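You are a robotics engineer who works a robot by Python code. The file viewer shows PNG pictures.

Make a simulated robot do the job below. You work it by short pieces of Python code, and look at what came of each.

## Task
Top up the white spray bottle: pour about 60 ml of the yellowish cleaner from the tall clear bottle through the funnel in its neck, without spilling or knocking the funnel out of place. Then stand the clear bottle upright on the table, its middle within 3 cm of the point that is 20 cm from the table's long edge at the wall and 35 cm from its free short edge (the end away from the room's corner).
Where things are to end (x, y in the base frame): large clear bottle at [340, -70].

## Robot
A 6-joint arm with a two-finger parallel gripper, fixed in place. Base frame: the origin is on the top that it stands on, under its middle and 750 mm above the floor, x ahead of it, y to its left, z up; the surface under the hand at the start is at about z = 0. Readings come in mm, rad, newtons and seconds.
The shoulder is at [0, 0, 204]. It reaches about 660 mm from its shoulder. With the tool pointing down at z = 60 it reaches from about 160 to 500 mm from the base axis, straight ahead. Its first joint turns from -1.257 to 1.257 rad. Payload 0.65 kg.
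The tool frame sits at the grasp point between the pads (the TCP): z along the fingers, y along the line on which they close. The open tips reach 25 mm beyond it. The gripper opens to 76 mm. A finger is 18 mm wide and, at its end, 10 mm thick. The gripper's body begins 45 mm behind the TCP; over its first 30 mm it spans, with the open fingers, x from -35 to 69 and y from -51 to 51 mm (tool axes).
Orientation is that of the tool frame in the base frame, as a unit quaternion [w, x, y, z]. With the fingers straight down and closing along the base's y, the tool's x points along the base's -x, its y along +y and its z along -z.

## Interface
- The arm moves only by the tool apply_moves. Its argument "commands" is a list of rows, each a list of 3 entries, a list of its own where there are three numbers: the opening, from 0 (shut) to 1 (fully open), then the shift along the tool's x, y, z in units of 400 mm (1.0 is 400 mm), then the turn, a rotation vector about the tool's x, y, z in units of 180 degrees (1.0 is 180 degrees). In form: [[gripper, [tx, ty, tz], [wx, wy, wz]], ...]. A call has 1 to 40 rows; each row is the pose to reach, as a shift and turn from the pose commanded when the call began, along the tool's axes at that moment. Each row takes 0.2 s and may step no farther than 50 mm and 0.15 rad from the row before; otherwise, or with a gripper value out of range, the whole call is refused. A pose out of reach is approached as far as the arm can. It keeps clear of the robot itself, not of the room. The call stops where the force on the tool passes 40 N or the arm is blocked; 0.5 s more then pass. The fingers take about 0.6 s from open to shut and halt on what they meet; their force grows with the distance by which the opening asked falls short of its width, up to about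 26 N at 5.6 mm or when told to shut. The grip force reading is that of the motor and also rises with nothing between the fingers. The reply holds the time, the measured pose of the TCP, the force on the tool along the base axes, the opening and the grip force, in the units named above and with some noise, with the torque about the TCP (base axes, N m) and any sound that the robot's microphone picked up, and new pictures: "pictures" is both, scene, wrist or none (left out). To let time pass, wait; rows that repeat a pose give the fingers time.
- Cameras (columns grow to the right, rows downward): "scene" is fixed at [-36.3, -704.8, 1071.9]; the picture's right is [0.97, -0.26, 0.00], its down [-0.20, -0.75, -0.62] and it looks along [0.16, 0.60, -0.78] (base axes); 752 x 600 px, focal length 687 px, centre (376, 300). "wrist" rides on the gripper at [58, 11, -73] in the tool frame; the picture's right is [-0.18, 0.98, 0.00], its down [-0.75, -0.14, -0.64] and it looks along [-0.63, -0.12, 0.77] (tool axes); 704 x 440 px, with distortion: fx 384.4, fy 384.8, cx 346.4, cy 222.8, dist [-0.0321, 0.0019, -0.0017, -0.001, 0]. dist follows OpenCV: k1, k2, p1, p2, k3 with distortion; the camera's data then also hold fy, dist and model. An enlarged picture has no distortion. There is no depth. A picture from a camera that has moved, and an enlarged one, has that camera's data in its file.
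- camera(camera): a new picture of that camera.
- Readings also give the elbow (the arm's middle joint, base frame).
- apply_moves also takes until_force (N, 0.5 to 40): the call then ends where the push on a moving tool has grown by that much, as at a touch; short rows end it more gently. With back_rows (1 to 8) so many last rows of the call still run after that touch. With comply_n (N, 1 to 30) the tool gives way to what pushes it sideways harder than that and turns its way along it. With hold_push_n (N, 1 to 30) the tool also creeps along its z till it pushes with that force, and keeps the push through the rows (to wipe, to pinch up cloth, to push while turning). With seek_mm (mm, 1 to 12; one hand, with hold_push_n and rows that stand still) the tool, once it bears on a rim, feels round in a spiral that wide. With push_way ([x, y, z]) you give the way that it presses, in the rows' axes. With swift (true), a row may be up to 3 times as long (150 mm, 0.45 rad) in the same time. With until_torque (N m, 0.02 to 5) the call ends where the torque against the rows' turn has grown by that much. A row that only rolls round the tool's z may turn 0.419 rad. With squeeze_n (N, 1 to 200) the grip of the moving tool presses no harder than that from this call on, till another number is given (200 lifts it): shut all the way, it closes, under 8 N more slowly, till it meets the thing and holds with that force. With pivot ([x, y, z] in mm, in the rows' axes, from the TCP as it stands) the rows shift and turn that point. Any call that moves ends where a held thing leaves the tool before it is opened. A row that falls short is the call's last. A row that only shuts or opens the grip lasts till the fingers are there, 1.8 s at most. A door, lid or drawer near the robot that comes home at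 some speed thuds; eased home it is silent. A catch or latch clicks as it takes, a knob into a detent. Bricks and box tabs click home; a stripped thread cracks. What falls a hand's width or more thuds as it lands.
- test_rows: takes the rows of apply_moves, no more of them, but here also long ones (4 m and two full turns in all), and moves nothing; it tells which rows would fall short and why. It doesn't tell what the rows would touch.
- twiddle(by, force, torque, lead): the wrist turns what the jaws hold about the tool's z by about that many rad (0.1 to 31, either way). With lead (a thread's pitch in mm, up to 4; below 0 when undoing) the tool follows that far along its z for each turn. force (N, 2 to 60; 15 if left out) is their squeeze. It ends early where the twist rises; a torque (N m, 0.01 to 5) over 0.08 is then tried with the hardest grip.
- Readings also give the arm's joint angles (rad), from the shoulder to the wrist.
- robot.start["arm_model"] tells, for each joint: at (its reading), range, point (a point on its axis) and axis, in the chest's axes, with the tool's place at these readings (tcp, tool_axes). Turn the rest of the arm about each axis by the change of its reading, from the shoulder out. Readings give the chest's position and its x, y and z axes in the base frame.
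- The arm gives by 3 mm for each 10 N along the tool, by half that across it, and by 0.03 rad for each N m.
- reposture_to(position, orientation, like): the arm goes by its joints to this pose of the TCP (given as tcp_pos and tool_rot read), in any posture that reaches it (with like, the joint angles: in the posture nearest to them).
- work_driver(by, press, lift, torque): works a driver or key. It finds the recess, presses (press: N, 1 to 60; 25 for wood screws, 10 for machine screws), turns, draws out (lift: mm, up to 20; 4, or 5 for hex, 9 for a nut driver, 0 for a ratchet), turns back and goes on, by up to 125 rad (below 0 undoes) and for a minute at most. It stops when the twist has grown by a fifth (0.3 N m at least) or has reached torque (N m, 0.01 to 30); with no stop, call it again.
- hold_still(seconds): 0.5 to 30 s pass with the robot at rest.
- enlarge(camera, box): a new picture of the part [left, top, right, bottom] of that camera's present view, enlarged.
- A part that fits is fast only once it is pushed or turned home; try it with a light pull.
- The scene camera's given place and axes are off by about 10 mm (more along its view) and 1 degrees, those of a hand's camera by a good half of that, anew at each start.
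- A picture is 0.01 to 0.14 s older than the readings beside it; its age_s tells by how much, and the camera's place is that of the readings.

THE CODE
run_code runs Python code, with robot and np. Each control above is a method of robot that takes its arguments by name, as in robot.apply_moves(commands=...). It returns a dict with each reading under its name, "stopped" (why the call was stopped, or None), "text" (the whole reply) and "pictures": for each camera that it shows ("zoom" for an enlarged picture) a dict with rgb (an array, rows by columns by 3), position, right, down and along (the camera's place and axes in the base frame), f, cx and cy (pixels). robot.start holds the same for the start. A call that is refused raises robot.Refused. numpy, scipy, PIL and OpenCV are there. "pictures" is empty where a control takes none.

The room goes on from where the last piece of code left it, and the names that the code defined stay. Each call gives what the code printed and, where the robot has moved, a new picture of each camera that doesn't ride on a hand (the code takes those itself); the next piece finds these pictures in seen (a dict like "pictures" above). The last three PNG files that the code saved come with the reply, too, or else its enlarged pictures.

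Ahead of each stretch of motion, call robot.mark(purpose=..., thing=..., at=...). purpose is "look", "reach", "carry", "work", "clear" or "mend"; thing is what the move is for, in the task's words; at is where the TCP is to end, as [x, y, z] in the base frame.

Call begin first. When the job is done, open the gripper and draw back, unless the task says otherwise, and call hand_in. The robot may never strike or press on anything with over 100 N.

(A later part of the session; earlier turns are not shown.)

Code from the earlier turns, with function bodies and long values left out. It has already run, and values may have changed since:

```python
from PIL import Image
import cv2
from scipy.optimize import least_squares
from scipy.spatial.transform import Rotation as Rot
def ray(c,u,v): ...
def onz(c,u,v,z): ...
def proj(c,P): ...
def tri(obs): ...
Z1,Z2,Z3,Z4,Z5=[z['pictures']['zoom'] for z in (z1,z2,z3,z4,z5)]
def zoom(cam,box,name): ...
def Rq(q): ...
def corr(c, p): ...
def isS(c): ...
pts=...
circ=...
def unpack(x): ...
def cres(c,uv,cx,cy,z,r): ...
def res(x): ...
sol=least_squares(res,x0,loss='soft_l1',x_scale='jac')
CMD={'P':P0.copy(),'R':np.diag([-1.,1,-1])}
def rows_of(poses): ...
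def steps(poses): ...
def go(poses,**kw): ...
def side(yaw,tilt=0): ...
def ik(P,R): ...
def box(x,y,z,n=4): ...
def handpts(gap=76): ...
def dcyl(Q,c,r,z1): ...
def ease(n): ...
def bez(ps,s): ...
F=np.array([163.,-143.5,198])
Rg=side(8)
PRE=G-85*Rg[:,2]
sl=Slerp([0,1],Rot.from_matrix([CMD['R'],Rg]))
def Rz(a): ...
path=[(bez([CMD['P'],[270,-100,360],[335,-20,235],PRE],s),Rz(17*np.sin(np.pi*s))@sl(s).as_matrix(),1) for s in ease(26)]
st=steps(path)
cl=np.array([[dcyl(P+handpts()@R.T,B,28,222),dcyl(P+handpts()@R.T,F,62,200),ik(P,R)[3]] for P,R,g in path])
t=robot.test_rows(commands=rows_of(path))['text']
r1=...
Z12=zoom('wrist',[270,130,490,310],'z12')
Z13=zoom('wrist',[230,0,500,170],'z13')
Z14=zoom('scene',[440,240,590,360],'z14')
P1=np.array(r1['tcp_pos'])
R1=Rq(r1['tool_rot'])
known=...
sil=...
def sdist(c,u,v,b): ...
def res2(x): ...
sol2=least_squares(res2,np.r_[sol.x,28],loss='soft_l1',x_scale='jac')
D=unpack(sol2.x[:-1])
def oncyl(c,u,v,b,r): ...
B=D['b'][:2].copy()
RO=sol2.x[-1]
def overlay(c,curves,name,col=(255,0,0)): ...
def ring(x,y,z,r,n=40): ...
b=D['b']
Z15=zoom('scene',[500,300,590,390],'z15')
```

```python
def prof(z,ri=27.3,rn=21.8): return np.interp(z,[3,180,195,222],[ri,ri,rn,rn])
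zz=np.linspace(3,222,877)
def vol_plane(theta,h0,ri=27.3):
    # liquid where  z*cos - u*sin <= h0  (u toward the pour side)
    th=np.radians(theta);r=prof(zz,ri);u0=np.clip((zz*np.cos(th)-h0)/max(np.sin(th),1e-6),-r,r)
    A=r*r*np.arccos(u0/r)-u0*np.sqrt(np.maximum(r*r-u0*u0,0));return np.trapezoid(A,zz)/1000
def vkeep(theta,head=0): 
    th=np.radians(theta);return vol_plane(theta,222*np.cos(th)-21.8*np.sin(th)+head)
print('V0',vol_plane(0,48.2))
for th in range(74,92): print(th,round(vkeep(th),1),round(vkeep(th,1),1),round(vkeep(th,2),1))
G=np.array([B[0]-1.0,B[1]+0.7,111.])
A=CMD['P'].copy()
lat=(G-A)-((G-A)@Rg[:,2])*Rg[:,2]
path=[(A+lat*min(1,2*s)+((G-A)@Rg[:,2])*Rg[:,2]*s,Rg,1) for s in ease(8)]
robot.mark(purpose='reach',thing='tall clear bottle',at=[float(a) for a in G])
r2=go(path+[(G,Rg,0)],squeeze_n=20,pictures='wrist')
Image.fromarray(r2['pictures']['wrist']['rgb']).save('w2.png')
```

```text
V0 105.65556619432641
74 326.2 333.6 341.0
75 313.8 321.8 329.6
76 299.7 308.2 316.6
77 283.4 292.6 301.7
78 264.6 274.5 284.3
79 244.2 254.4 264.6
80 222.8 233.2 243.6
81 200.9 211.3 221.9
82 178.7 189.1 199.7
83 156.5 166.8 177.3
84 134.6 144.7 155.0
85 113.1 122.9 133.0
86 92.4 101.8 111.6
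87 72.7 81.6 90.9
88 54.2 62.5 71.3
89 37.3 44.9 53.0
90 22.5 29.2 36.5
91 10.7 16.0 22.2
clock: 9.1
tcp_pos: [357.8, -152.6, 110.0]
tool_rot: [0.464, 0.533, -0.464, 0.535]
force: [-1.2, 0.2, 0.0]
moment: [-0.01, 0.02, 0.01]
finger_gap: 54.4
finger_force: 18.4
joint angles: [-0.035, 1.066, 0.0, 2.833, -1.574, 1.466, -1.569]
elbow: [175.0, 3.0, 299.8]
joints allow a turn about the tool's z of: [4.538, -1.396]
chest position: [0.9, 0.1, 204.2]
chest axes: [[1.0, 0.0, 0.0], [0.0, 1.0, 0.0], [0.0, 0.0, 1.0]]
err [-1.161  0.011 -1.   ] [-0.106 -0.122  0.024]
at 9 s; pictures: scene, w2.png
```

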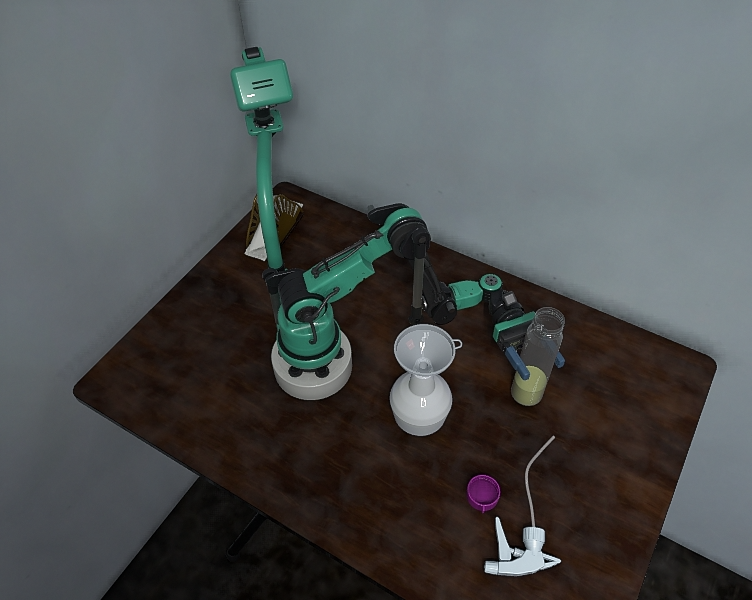

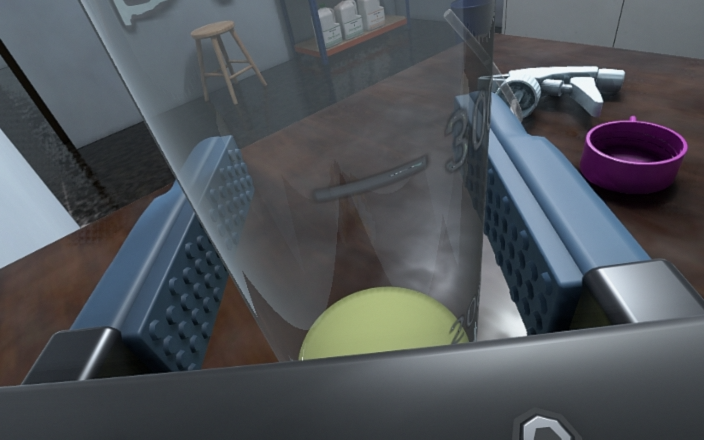

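```python
P2=np.array(r2['tcp_pos']);R2=Rq(r2['tool_rot'])
F=D['f'][:3].copy()
def bring(P,R,zb,r,n=40,off=(0,0),Hh=110.):
    t=np.linspace(0,2*np.pi,n,endpoint=False)
    return P+np.c_[zb-Hh+0*t,off[0]+r*np.cos(t),off[1]+r*np.sin(t)]@R.T
def bottlepts(P,R): return np.vstack([bring(P,R,z,np.interp(z,[0,180,195,222],[28,28,23.5,23.5])) for z in np.arange(0,223,3.)])
Z16=zoom('scene',[480,295,600,415],'z16')
overlay(Z16,[bring(P2,R2,222,23.1),bring(P2,R2,3,27.4),bring(P2,R2,48.2,27.3)],'o1')
LIP=np.array([112.,23,0]);hdir=np.array([np.cos(np.radians(8)),np.sin(np.radians(8)),0])
def pourpose(t,dz,back=12):
    R=side(8,t);L=F+back*hdir+[0,0,dz];return L-R@LIP,R
Pp,Rp=pourpose(78,27)
A=CMD['P'].copy();N=28
path=[]
for s in ease(N):
    u=np.clip((s-0.06)/0.94,0,1);tl=78*(u**1.25)
    path.append((bez([A,A+[0,0,85],Pp+[30,-8,5],Pp],s),side(8,tl),0))
print(steps(path))
for P,R,g in path:
    Q=bottlepts(P,R);H=P+handpts(56)@R.T
    print(P.round(),round(np.degrees(np.arccos(R[2,0]))),ik(P,R).round(2),round(dcyl(Q,F,62,F[2])),round(dcyl(H,F,62,F[2])),round(Q[:,2].min()))
for t,dz in [(78,27),(82,23),(85,20),(89,18)]:
    P,R=pourpose(t,dz);print(t,P,round(dcyl(bottlepts(P,R),F,62,F[2]),1))
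print(robot.test_rows(commands=rows_of(path))['text'])
```

```text
[9.128 0.086]
[ 359. -153.  112.] 0 [-0.04  1.06  2.83  1.47] 105 79 2
[ 359. -153.  114.] 0 [-0.04  1.05  2.82  1.47] 105 79 4
[ 359. -153.  118.] 0 [-0.04  1.03  2.81  1.47] 105 79 8
[ 359. -152.  123.] 0 [-0.04  1.    2.8   1.47] 105 79 13
[ 358. -152.  130.] 1 [-0.04  0.97  2.78  1.47] 104 78 19
[ 358. -152.  137.] 2 [-0.04  0.94  2.76  1.47] 102 77 26
[ 357. -151.  145.] 4 [-0.04  0.89  2.74  1.47] 99 75 33
[ 355. -151.  154.] 6 [-0.04  0.85  2.72  1.47] 96 72 41
[ 353. -150.  162.] 9 [-0.04  0.8   2.69  1.48] 92 69 49
[ 350. -149.  171.] 13 [-0.05  0.76  2.67  1.48] 88 65 58
[ 347. -147.  179.] 17 [-0.05  0.71  2.65  1.48] 83 61 66
[ 344. -146.  187.] 21 [-0.06  0.66  2.63  1.49] 79 57 75
[ 340. -144.  195.] 25 [-0.06  0.62  2.61  1.5 ] 74 53 83
[ 335. -142.  201.] 30 [-0.07  0.58  2.59  1.5 ] 69 49 92
[ 330. -140.  207.] 35 [-0.08  0.53  2.58  1.51] 63 45 101
[ 326. -138.  212.] 40 [-0.09  0.5   2.57  1.52] 58 42 109
[ 321. -136.  216.] 45 [-0.09  0.46  2.56  1.52] 52 39 118
[ 316. -135.  219.] 50 [-0.1   0.43  2.56  1.53] 46 36 126
[ 311. -133.  221.] 55 [-0.11  0.41  2.56  1.54] 41 34 134
[ 307. -131.  223.] 59 [-0.12  0.39  2.56  1.55] 35 32 142
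[ 303. -130.  224.] 63 [-0.12  0.37  2.56  1.55] 30 32 149
[ 299. -129.  224.] 67 [-0.13  0.35  2.56  1.56] 25 30 155
[ 296. -128.  224.] 70 [-0.13  0.34  2.57  1.56] 21 25 161
[ 293. -127.  224.] 73 [-0.14  0.33  2.57  1.57] 18 22 165
[ 291. -127.  224.] 75 [-0.14  0.33  2.58  1.57] 15 19 169
[ 290. -126.  224.] 77 [-0.14  0.32  2.58  1.57] 13 17 172
[ 289. -126.  224.] 78 [-0.14  0.32  2.58  1.57] 11 15 173
[ 289. -126.  224.] 78 [-0.14  0.32  2.59  1.58] 11 15 174
78 [ 288.901 -125.845  223.912] 11.0
82 [ 288.679 -125.876  227.889] 10.9
85 [ 288.152 -125.95   230.852] 10.6
89 [ 286.969 -126.116  236.742] 12.1
every row is in reach
at 9 s; pictures: scene, z16.png, o1.png
```

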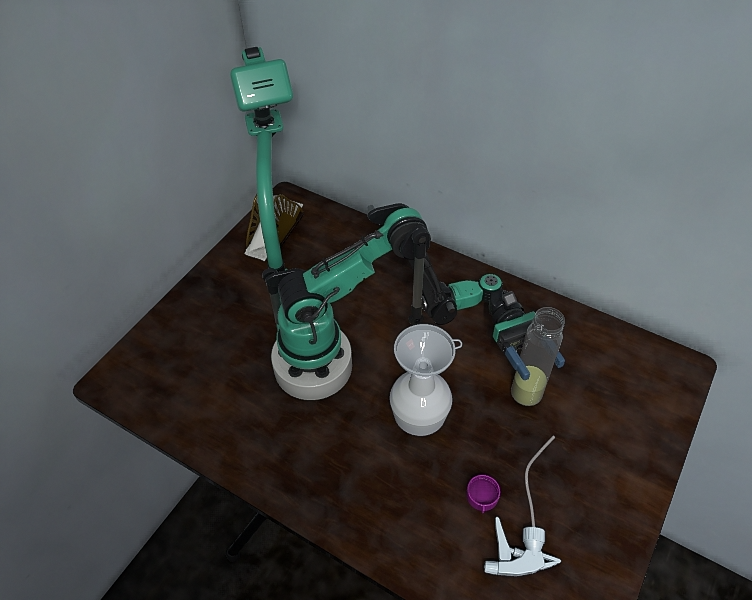

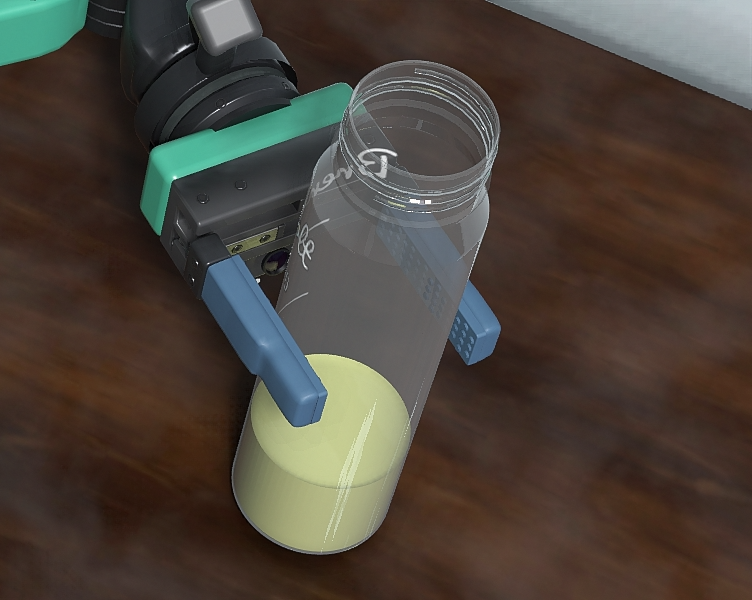

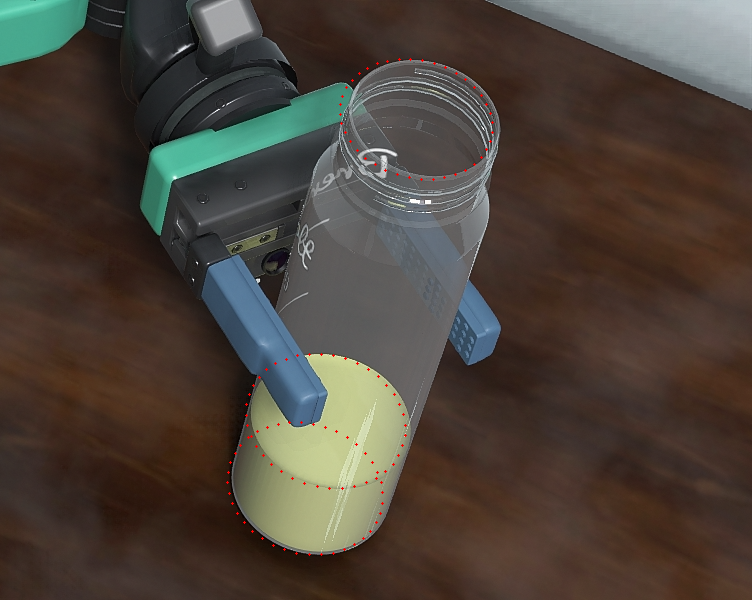

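```python
Pp,Rp=pourpose(78,29)
path=[]
for s in ease(26):
    u=np.clip((s-0.06)/0.94,0,1);tl=78*(u**1.25)
    path.append((bez([A,A+[0,0,85],Pp+[30,-8,5],Pp],s),side(8,tl),0))
robot.mark(purpose='carry',thing='tall clear bottle to the funnel',at=[float(a) for a in Pp])
r3=go(path)
h3=robot.hold_still(seconds=3);print(h3['text']);print(h3['force'],h3['moment'])
P3=np.array(h3['tcp_pos']);R3=Rq(h3['tool_rot'])
Z17=zoom('scene',[385,270,565,400],'z17')
overlay(Z17,[bring(P3,R3,222,23.1),bring(P3,R3,3,27.4),bring(P3,R3,180,28),ring(*F,47.4)],'o1')
W3=robot.camera(camera='wrist')['pictures']['wrist'];Image.fromarray(W3['rgb']).save('w3.png')
```

```text
clock: 14.4
tcp_pos: [290.5, -125.8, 224.5]
tool_rot: [0.027, 0.122, -0.696, 0.707]
force: [0.4, 0.2, -0.9]
moment: [-0.02, 0.06, -0.02]
finger_gap: 54.4
finger_force: 17.9
joint angles: [-0.145, 0.319, 0.0, 2.578, -1.573, 1.578, -0.213]
elbow: [61.9, 10.3, 396.9]
joints allow a turn about the tool's z of: [3.142, -2.793]
chest position: [0.9, 0.1, 204.2]
chest axes: [[1.0, 0.0, 0.0], [0.0, 1.0, 0.0], [0.0, 0.0, 1.0]]
err [ 1.599  0.045 -1.412] [-0.09   0.118 -0.245]
clock: 17.5
tcp_pos: [290.7, -125.8, 224.5]
tool_rot: [0.027, 0.122, -0.696, 0.707]
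force: [0.0, -0.3, -1.5]
mean force: [-0.03, 0.09, -1.5]
moment: [0.01, 0.05, 0.01]
finger_gap: 54.4
finger_force: 17.9
joint angles: [-0.143, 0.319, 0.0, 2.576, -1.573, 1.578, -0.213]
elbow: [61.9, 10.3, 396.9]
chest position: [0.9, 0.1, 204.2]
chest axes: [[1.0, 0.0, 0.0], [0.0, 1.0, 0.0], [0.0, 0.0, 1.0]]
[0.0, -0.3, -1.5] [0.01, 0.05, 0.01]
at 17 s; pictures: scene, z17.png, o1.png, w3.png
```

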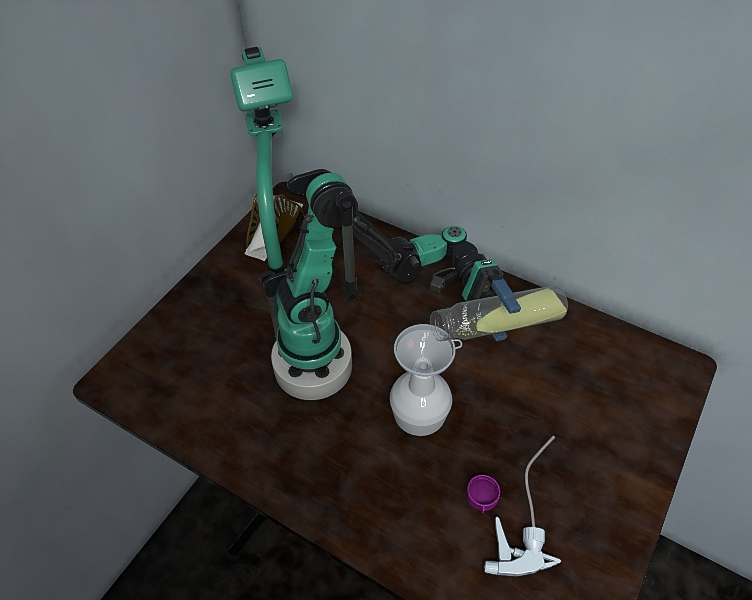

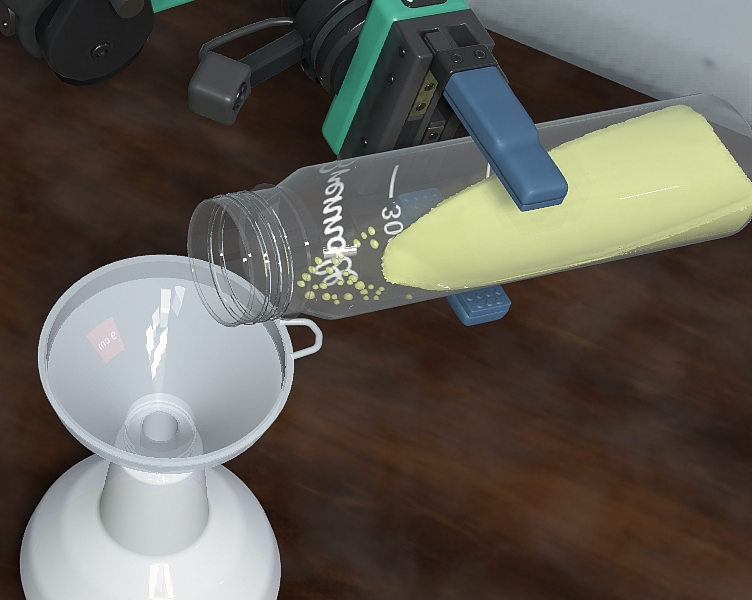

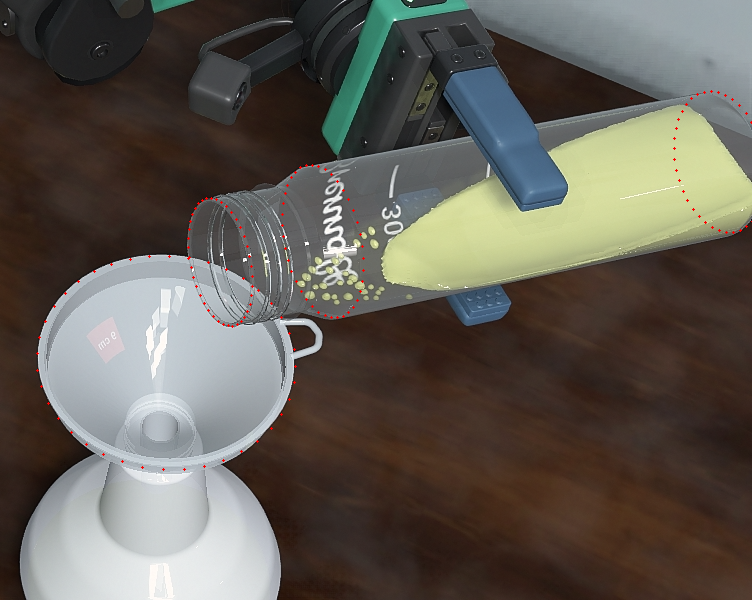

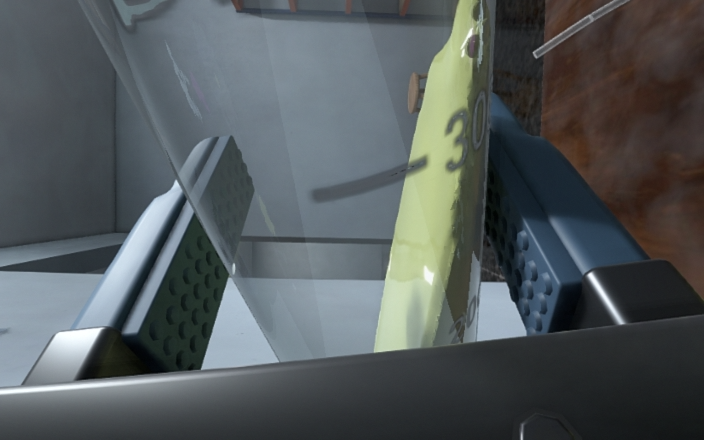

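```python
def liqpts(P,R,V,ri=27.3):
    # returns the liquid's points and its free-surface rim for volume V
    th=np.degrees(np.arccos(R[2,0]))
    from scipy.optimize import brentq
    h0=brentq(lambda h:vol_plane(th,h,ri)-V,-40,120)
    zlev=(P-110*R[:,0])[2]+h0
    Q=np.vstack([bring(P,R,z,float(prof(z,ri)),n=360) for z in np.arange(3,222.1,1.)])
    t=np.linspace(-27,27,55)
    lo=Q[Q[:,2]<=zlev];rim=Q[abs(Q[:,2]-zlev)<0.15]
    return lo,rim,zlev
def ymask(im):
    a=im.astype(int);return ((a[...,1]-a[...,2])>35)&(a[...,1]>110)&(abs(a[...,0]-a[...,1])<25)
def modelmask(c,P,R,V):
    lo,rim,zl=liqpts(P,R,V);cc=corr(c,D['s'] if isS(c) else D['w'])
    q=proj(cc,lo);hull=cv2.convexHull((q*16).astype(np.int32))
    m=np.zeros(c['rgb'].shape[:2],np.uint8);cv2.fillConvexPoly(m,hull,1,shift=4);return m>0
def showliq(c,P,R,Vs,name):
    im=c['rgb'].copy()
    for V,col in zip(Vs,[(255,0,0),(0,0,255),(0,160,0)]):
        m=modelmask(c,P,R,V).astype(np.uint8);cs,_=cv2.findContours(m,cv2.RETR_EXTERNAL,cv2.CHAIN_APPROX_NONE);cv2.drawContours(im,cs,-1,col,1)
    Image.fromarray(im).save(name+'.png')
BOX=[425,265,575,365]
Z18=zoom('scene',BOX,'z18')
showliq(Z18,P3,R3,[106,86],'o1')
Z19=zoom('scene',[380,305,480,405],'z19')
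print(h3.keys())
```

```text
dict_keys(['stopped', 'text', 'clock', 'tcp_pos', 'tool_rot', 'force', 'mean force', 'moment', 'finger_gap', 'finger_force', 'joint angles', 'elbow', 'chest position', 'chest axes', 'pictures'])
at 17 s; pictures: z18.png, o1.png, z19.png
```

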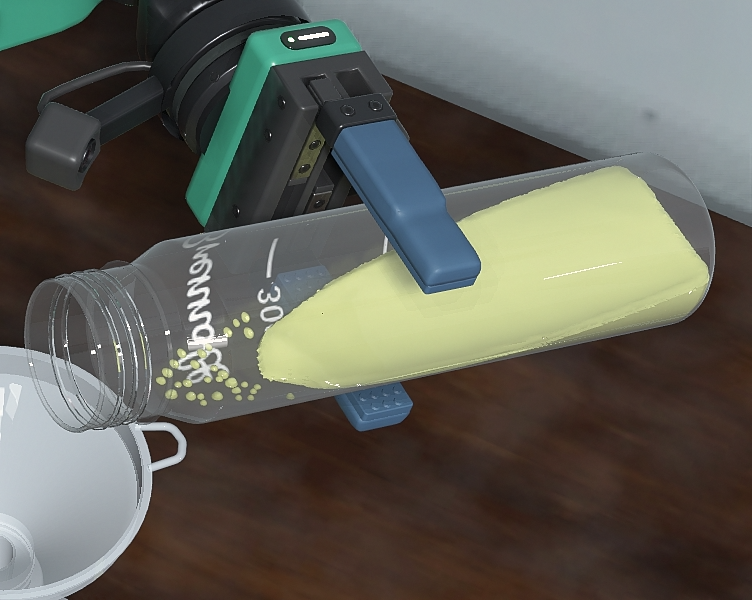

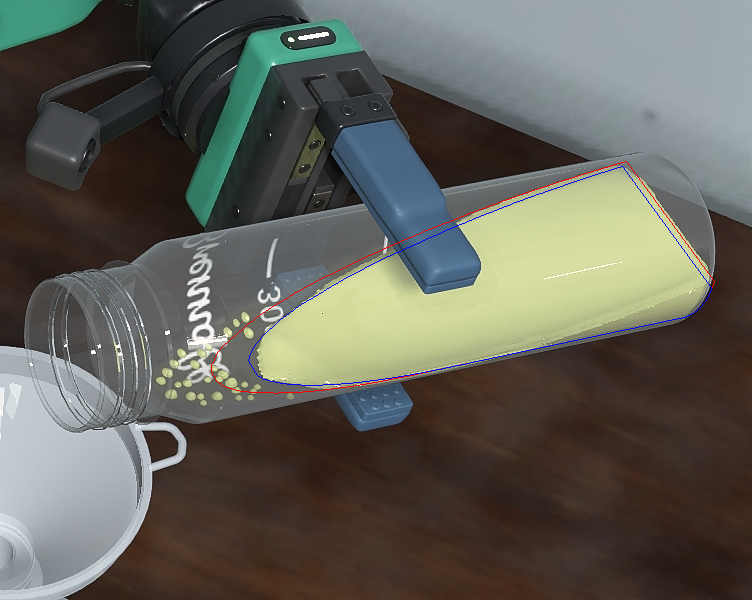

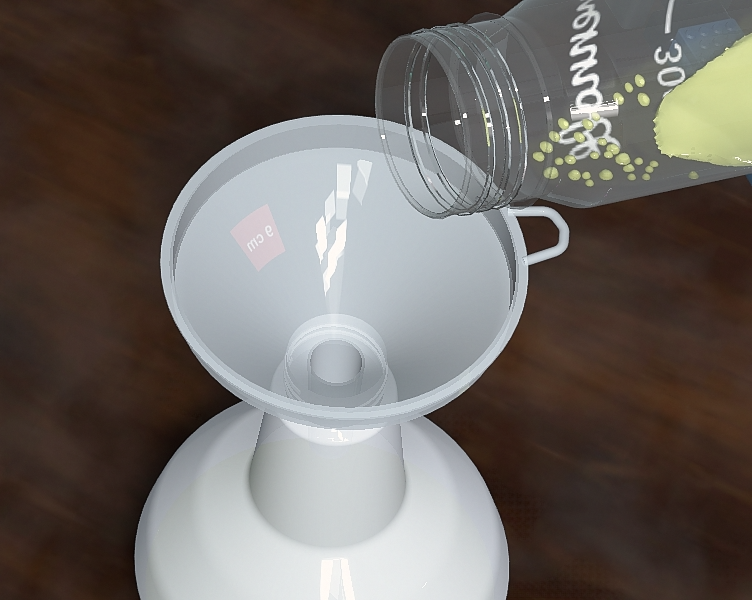

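```python
cur={'t':78.,'dz':29.,'back':12.}
def tilt_to(t,dz,back,n,**kw):
    ps=[(*pourpose(cur['t']+(t-cur['t'])*s,cur['dz']+(dz-cur['dz'])*s,cur['back']+(back-cur['back'])*s),0) for s in ease(n)]
    r=go(ps,**kw);cur.update(t=t,dz=dz,back=back);return r
LOG=[]
def weigh(sec,name='o1',Vs=(106,46)):
    h=robot.hold_still(seconds=sec);P=np.array(h['tcp_pos']);R=Rq(h['tool_rot'])
    th=np.degrees(np.arccos(R[2,0]))
    print('clock',h['clock'],'tilt',round(th,2),'mean',h['mean force'],'mom',h['moment'],'lip-F',(P+R@LIP-F).round(1),h['stopped'])
    z=zoom('scene',[385,265,575,405],'zz');zb=robot.enlarge(camera='scene',box=BOX)['pictures']['zoom']
    showliq(zb,P,R,Vs,name);LOG.append((h,P,R,zb));return h
robot.mark(purpose='work',thing='pour the cleaner through the funnel',at=[float(a) for a in pourpose(88.5,20,3)[0]])
r=tilt_to(85,22,3,16)
h=weigh(4)
```

```text
clock: 20.7
tcp_pos: [278.5, -126.1, 232.1]
tool_rot: [-0.017, 0.08, -0.701, 0.708]
force: [-0.4, -0.5, -1.5]
moment: [-0.02, 0.05, -0.01]
finger_gap: 54.4
finger_force: 18.3
joint angles: [-0.145, 0.239, 0.0, 2.548, -1.573, 1.58, -0.089]
elbow: [44.5, 9.4, 398.9]
joints allow a turn about the tool's z of: [2.967, -2.793]
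chest position: [0.9, 0.1, 204.2]
chest axes: [[1.0, 0.0, 0.0], [0.0, 1.0, 0.0], [0.0, 0.0, 1.0]]
err [-0.739  1.103 -0.752] [-0.232  0.104 -0.114]
clock 24.8 tilt 84.86 mean [0.04, -0.03, -1.47] mom [-0.01, 0.07, 0.01] lip-F [ 2.3  1.7 21.5] None
at 25 s; pictures: scene, zz.png, o1.png
```

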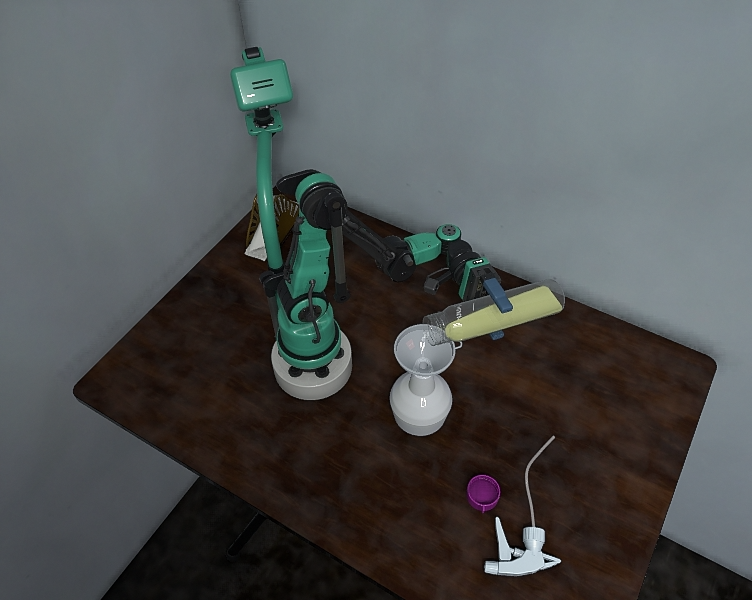

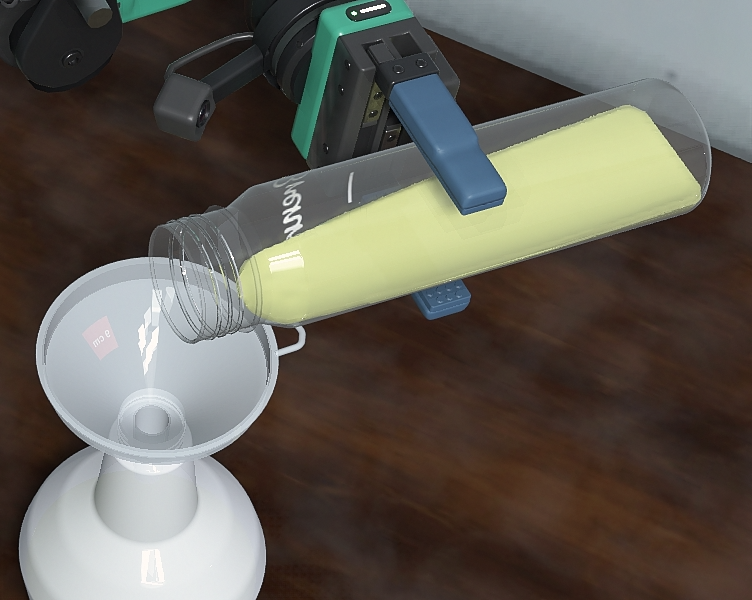

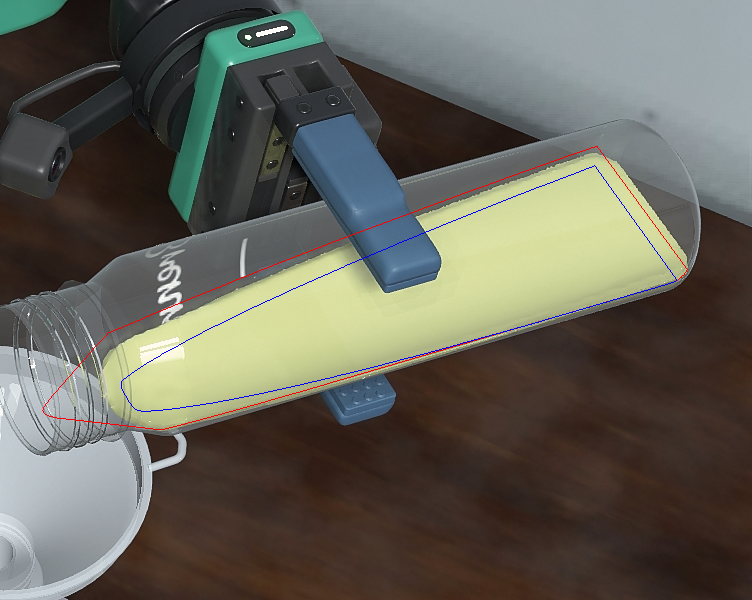

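```python
r=tilt_to(88,20,3,10)
za=zoom('scene',[380,295,500,415],'za')
h=weigh(2.5)
```

```text
clock: 27.0
tcp_pos: [277.8, -128.1, 236.7]
tool_rot: [-0.034, 0.062, -0.703, 0.708]
force: [-0.1, -0.4, -1.6]
moment: [0.03, 0.01, 0.0]
finger_gap: 54.4
finger_force: 17.9
joint angles: [-0.143, 0.22, 0.0, 2.534, -1.574, 1.578, -0.04]
elbow: [44.0, 4.7, 400.6]
joints allow a turn about the tool's z of: [2.967, -2.967]
chest position: [0.9, 0.1, 204.2]
chest axes: [[1.0, 0.0, 0.0], [0.0, 1.0, 0.0], [0.0, 0.0, 1.0]]
err [-0.604 -0.78  -0.078] [-0.288  0.254 -0.211]
clock 30.1 tilt 87.71 mean [0.02, -0.01, -1.42] mom [-0.03, -0.02, 0.03] lip-F [ 2.2 -0.  20.5] None
at 31 s; pictures: scene, za.png, zz.png, o1.png
```

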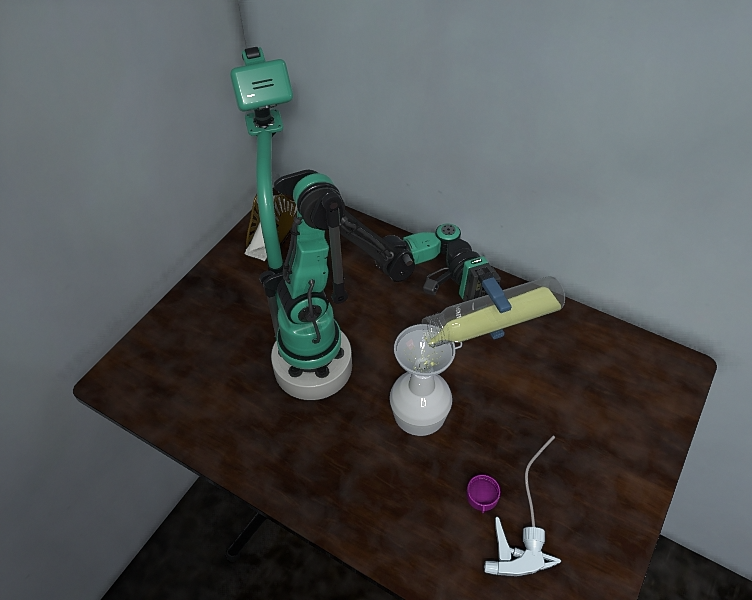

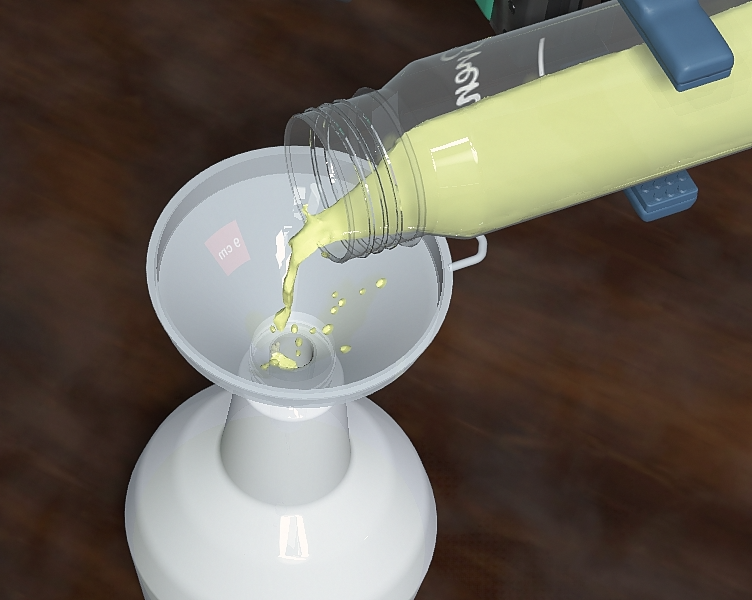

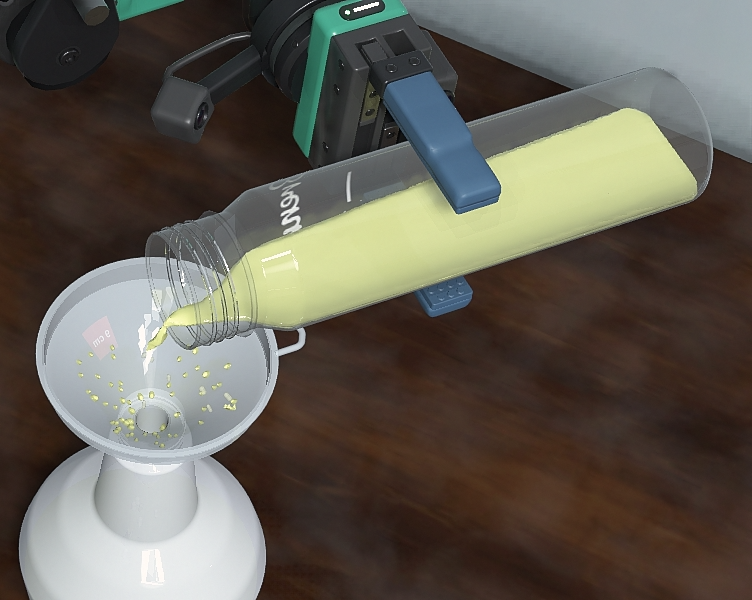

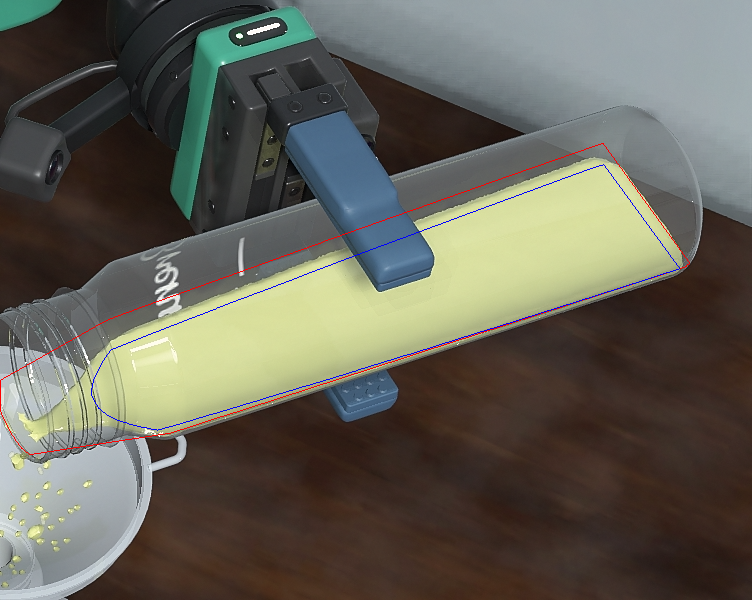

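```python
h=weigh(3,Vs=(90,46))
```

```text
clock 38.1 tilt 87.71 mean [-0.02, 0.01, -1.22] mom [0.0, 0.04, 0.0] lip-F [ 2.2 -0.  20.5] None
at 39 s; pictures: scene, zz.png, o1.png
```

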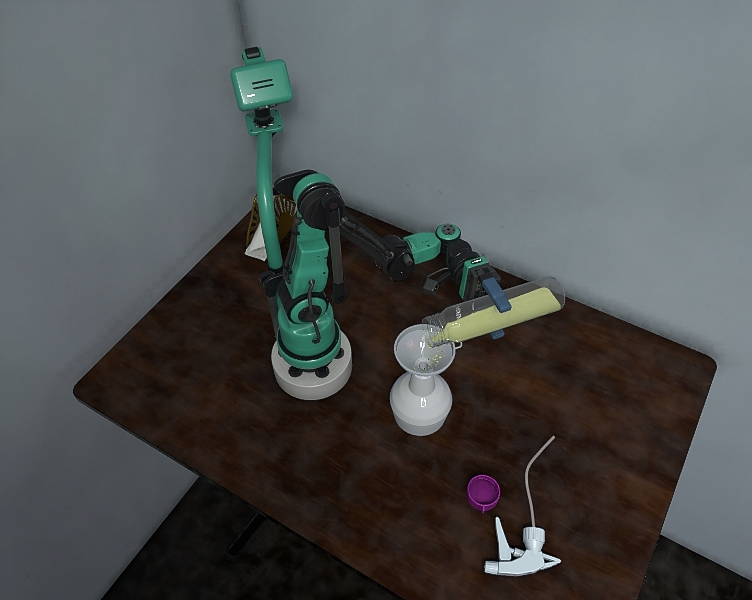

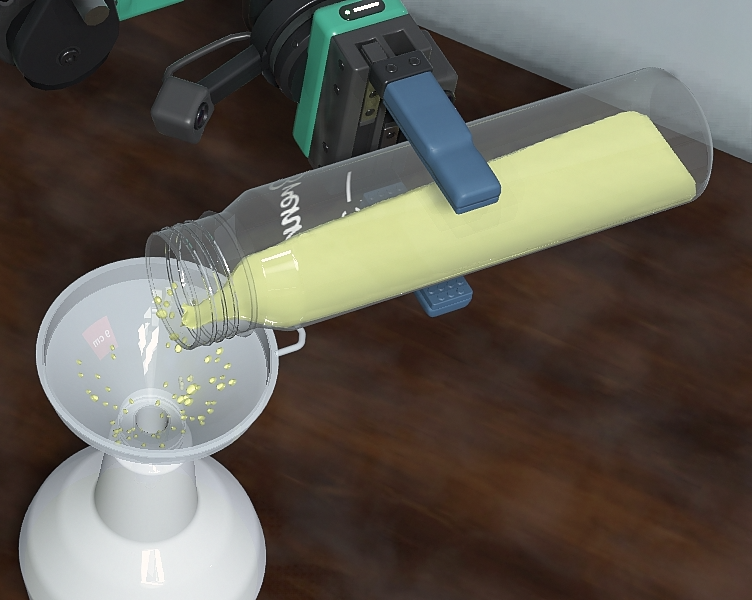

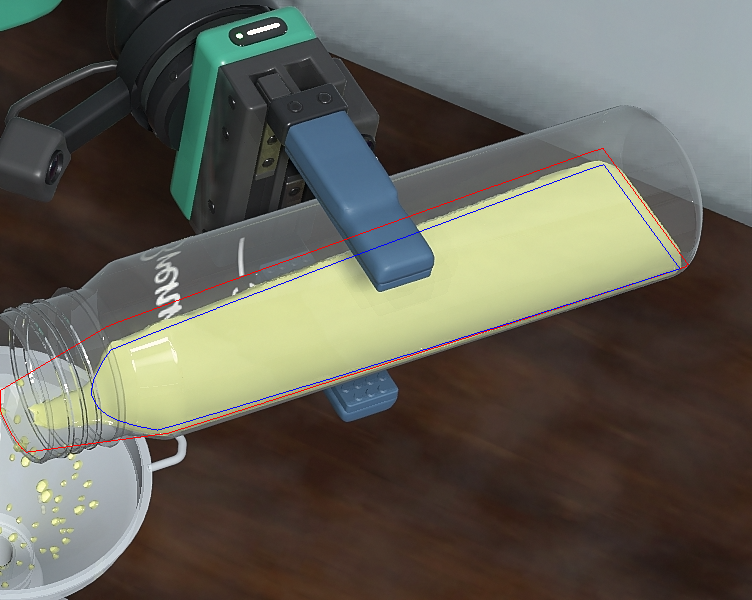

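```python
r=tilt_to(89.4,19,3,5)
za=zoom('scene',[380,295,500,415],'za')
for i in range(2):
    h=robot.hold_still(seconds=2.5);print(h['clock'],h['mean force'],np.degrees(np.arccos(Rq(h['tool_rot'])[2,0])))
    if h['mean force'][2]>-0.9: break
if h['mean force'][2]>-0.9:
    r=tilt_to(82,25,3,6)
zb=zoom('scene',[385,265,575,405],'zz')
```

```text
clock: 44.1
tcp_pos: [277.7, -126.9, 237.6]
tool_rot: [-0.043, 0.054, -0.704, 0.707]
force: [0.6, -0.2, -1.4]
moment: [0.01, 0.02, 0.0]
finger_gap: 54.2
finger_force: 17.4
joint angles: [-0.141, 0.213, 0.0, 2.52, -1.574, 1.576, -0.016]
elbow: [43.0, 5.9, 396.3]
joints allow a turn about the tool's z of: [2.967, -2.967]
chest position: [0.9, 0.1, 204.2]
chest axes: [[1.0, 0.0, 0.0], [0.0, 1.0, 0.0], [0.0, 0.0, 1.0]]
err [-0.209  0.49  -0.927] [-0.222  0.278 -0.134]
47.2 [-0.04, -0.03, -1.1] 89.09420972792704
49.8 [0.14, -0.02, -0.9] 89.09420972792704
at 50 s; pictures: scene, za.png, zz.png
```

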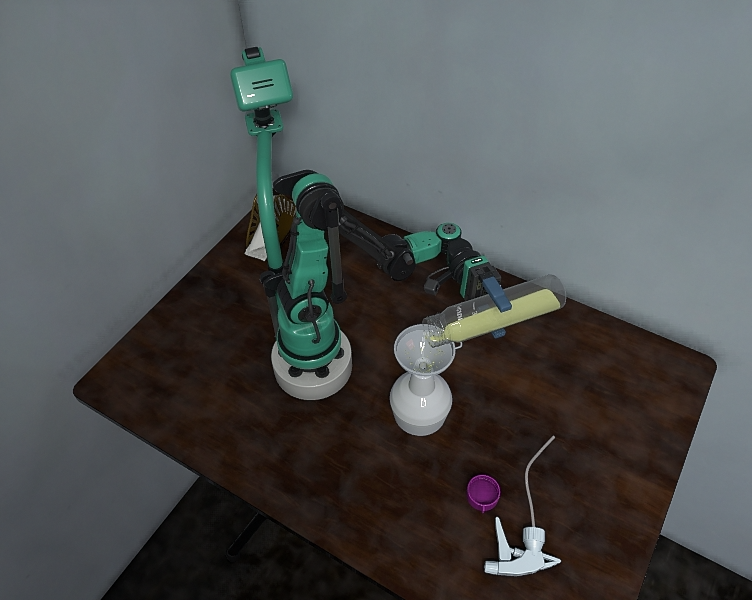

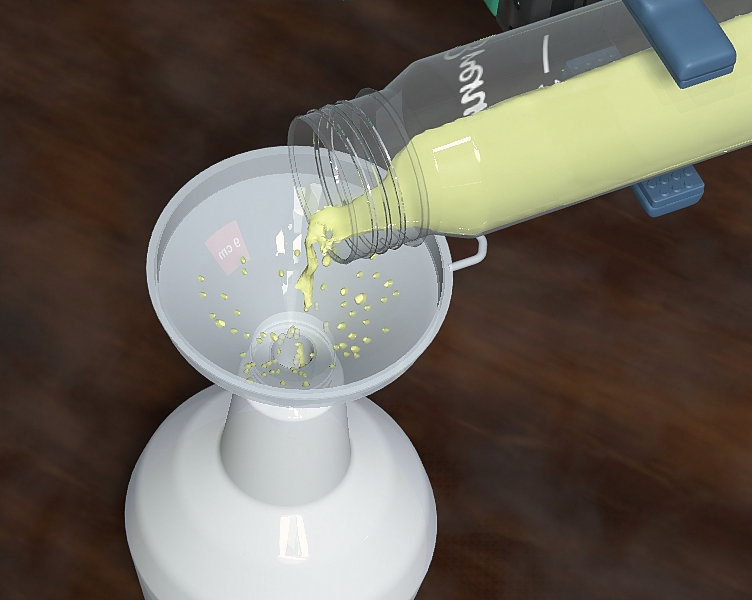

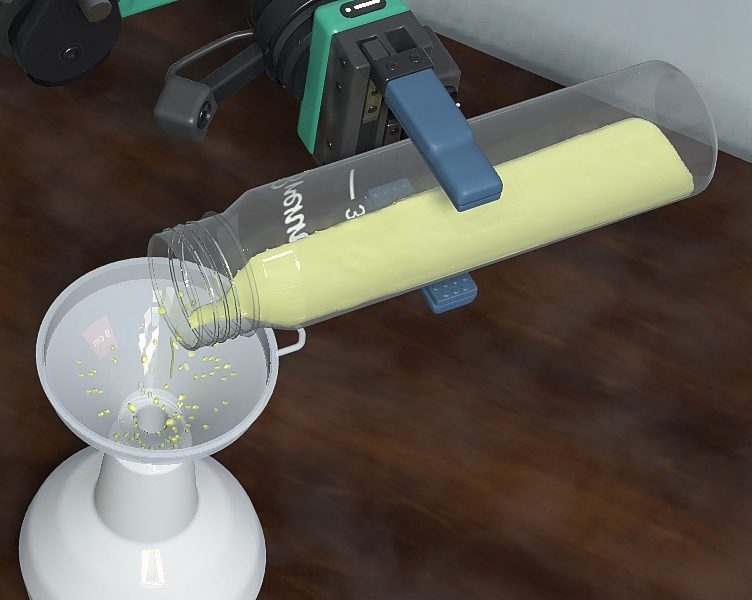

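```python
h=weigh(6,Vs=(60,46))
```

```text
clock 58.0 tilt 89.09 mean [0.05, -0.05, -0.98] mom [0.03, -0.01, -0.03] lip-F [ 2.5  1.1 18.7] None
at 58 s; pictures: scene, zz.png, o1.png
```

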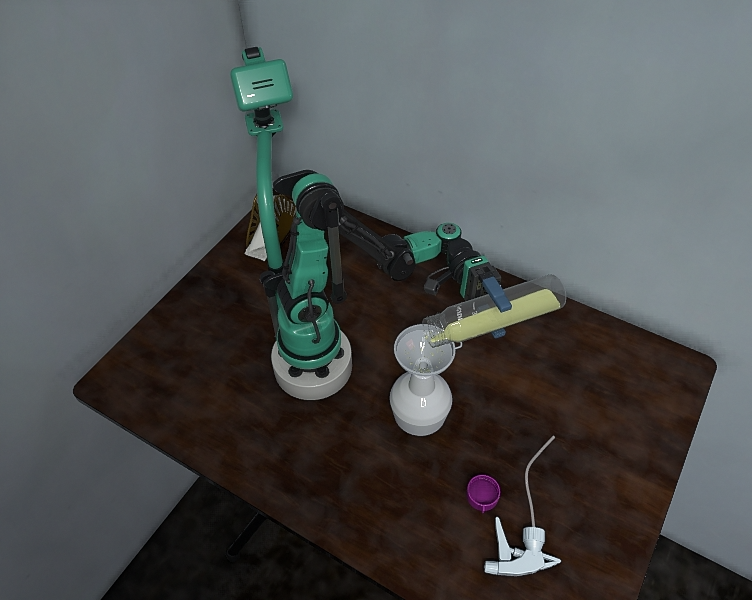

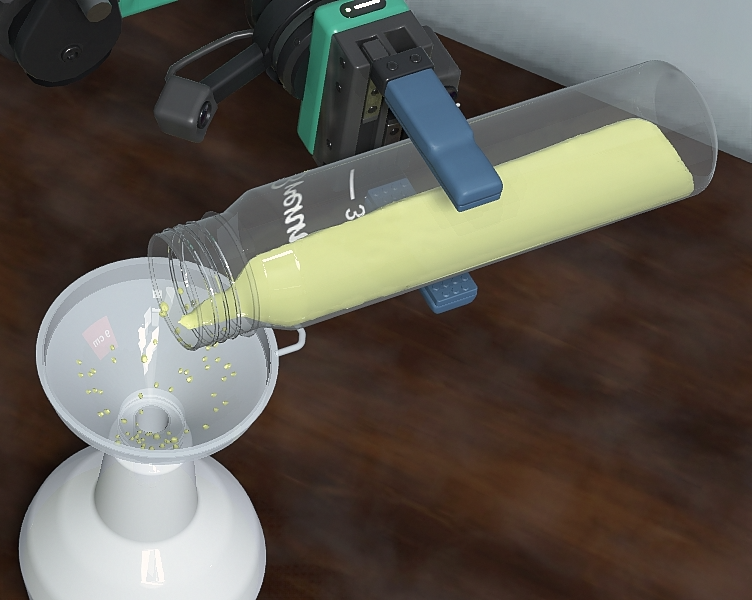

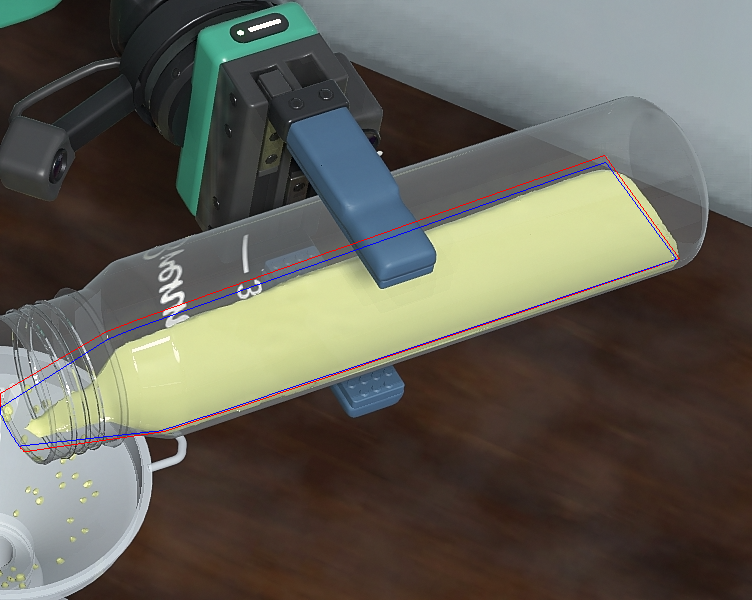

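```python
W4=robot.camera(camera='wrist')['pictures']['wrist'];Image.fromarray(W4['rgb']).save('w4.png')
from scipy.optimize import brentq
def far_level(c,P,R,cols,ri):
    # height of the liquid's far edge, on a cylinder of radius ri, as the plane's h0
    cc=corr(c,D['s']);m=ymask(c['rgb']);out=[]
    for u in cols:
        col=m[:,u];idx=np.where(np.convolve(col,np.ones(25),'valid')==25)[0]
        if not len(idx):continue
        d=ray(cc,u,idx[0]-.5);o=R.T@(np.array(cc['position'])-P);dl=R.T@d
        A_=dl[1:]@dl[1:];B_=2*o[1:]@dl[1:];C_=o[1:]@o[1:]-ri*ri;q=B_*B_-4*A_*C_
        if q<0:continue
        s=(-B_+np.sqrt(q))/2/A_;X=np.array(cc['position'])+s*d;out.append(X[2]-(P-110*R[:,0])[2])
    return np.array(out)
cols=list(range(190,320,6))+list(range(450,540,6))
for ri in (27.3,26.3,25.8,25.3):
    print('ri',ri)
    for hh,P,R,c in LOG:
        th=np.degrees(np.arccos(R[2,0]));L=far_level(c,P,R,cols,ri)
        print(hh['clock'],hh['mean force'][2],round(th,2),len(L),L.mean().round(2),L.std().round(2),'V',round(vol_plane(th,L.mean()),1),round(vol_plane(th,L.mean()+.5),1))
def wl(c,P,R,rows,ri=26.3):
    cc=corr(c,D['w']);m=ymask(c['rgb']);out=[]
    for v in rows:
        idx=np.where(np.convolve(m[v],np.ones(8),'valid')==8)[0]
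        if not len(idx):continue
        d=ray(cc,idx[0]-.5,v);o=R.T@(np.array(cc['position'])-P);dl=R.T@d
        A_=dl[1:]@dl[1:];B_=2*o[1:]@dl[1:];C_=o[1:]@o[1:]-ri*ri;q=B_*B_-4*A_*C_
        s=(-B_+np.sqrt(q))/2/A_;X=np.array(cc['position'])+s*d;out.append(X[2]-(P-110*R[:,0])[2])
    return np.array(out)
for c,P,R in [(W3,P3,R3),(W4,LOG[-1][1],LOG[-1][2])]:
    L=wl(c,P,R,range(200,340,12));th=np.degrees(np.arccos(R[2,0]));print(L.round(1),vol_plane(th,np.median(L)))
```

```text
ri 27.3
24.8 -1.47 84.86 37 -5.49 0.21 V 83.2 87.4
30.1 -1.42 87.71 37 -11.91 0.25 V 67.9 72.3
38.1 -1.22 87.71 37 -13.1 0.27 V 57.8 61.9
58.0 -0.98 89.09 37 -18.62 0.28 V 33.4 37.0
ri 26.3
24.8 -1.47 84.86 37 -4.51 0.27 V 91.6 96.0
30.1 -1.42 87.71 37 -11.0 0.28 V 76.1 80.7
38.1 -1.22 87.71 37 -12.2 0.29 V 65.4 69.8
58.0 -0.98 89.09 37 -17.76 0.28 V 39.6 43.5
ri 25.8
24.8 -1.47 84.86 37 -4.01 0.31 V 95.9 100.4
30.1 -1.42 87.71 37 -10.53 0.3 V 80.4 85.1
38.1 -1.22 87.71 37 -11.75 0.31 V 69.3 73.8
58.0 -0.98 89.09 37 -17.33 0.29 V 42.9 46.9
ri 25.3
24.8 -1.47 84.86 37 -3.51 0.35 V 100.4 104.9
30.1 -1.42 87.71 37 -10.07 0.31 V 84.7 89.5
38.1 -1.22 87.71 37 -11.29 0.32 V 73.4 77.9
58.0 -0.98 89.09 37 -16.9 0.29 V 46.3 50.4
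[8.1 8.1 8.3 8.3 8.6 8.2 8.2] 113.07188145986065
[-15.7 -15.6 -15.7 -15.3] 56.96274954400833
at 58 s; pictures: w4.png
```

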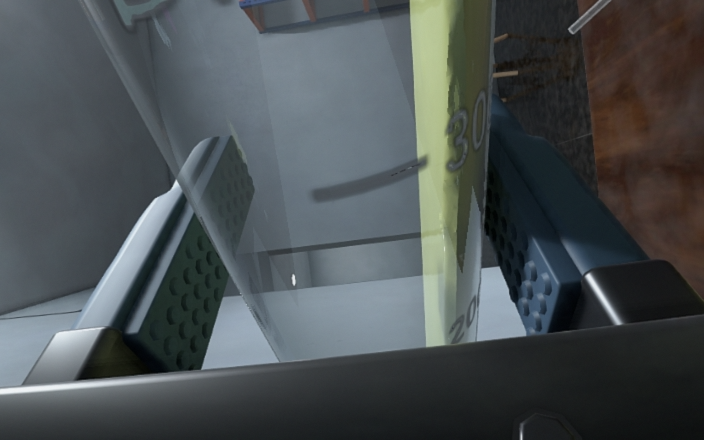

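```python
r=tilt_to(89.9,19,3,3)
h=weigh(5,Vs=(60,46))
def gauges():
    hh,P,R,c=LOG[-1];th=np.degrees(np.arccos(R[2,0]))
    L=far_level(c,P,R,cols,25.3);print('scene V',vol_plane(th,L.mean()),'keep(2mm)',vkeep(th,2))
    Wc=robot.camera(camera='wrist')['pictures']['wrist'];L=wl(Wc,P,R,range(200,340,12));print(L.round(1),'wrist V',vol_plane(th,np.median(L)) if len(L) else None)
gauges()
```

```text
clock: 58.7
tcp_pos: [277.5, -126.9, 237.6]
tool_rot: [-0.046, 0.05, -0.705, 0.706]
force: [-0.3, 0.1, -1.2]
moment: [-0.02, 0.0, -0.01]
finger_gap: 54.2
finger_force: 17.6
joint angles: [-0.141, 0.208, 0.0, 2.515, -1.571, 1.576, -0.005]
elbow: [39.9, 4.0, 399.6]
joints allow a turn about the tool's z of: [2.967, -2.967]
chest position: [0.9, 0.1, 204.2]
chest axes: [[1.0, 0.0, 0.0], [0.0, 1.0, 0.0], [0.0, 0.0, 1.0]]
err [-0.216  0.517 -1.905] [-0.09   0.219 -0.215]
clock 63.8 tilt 89.67 mean [0.0, -0.01, -1.02] mom [0.0, -0.01, -0.02] lip-F [ 2.7  1.3 17.5] None
scene V 38.16658528218398 keep(2mm) 41.677990643908636
[-17.5 -17.6 -18.  -17.5 -18.4] wrist V 49.036336670926474
at 65 s; pictures: scene, zz.png, o1.png
```

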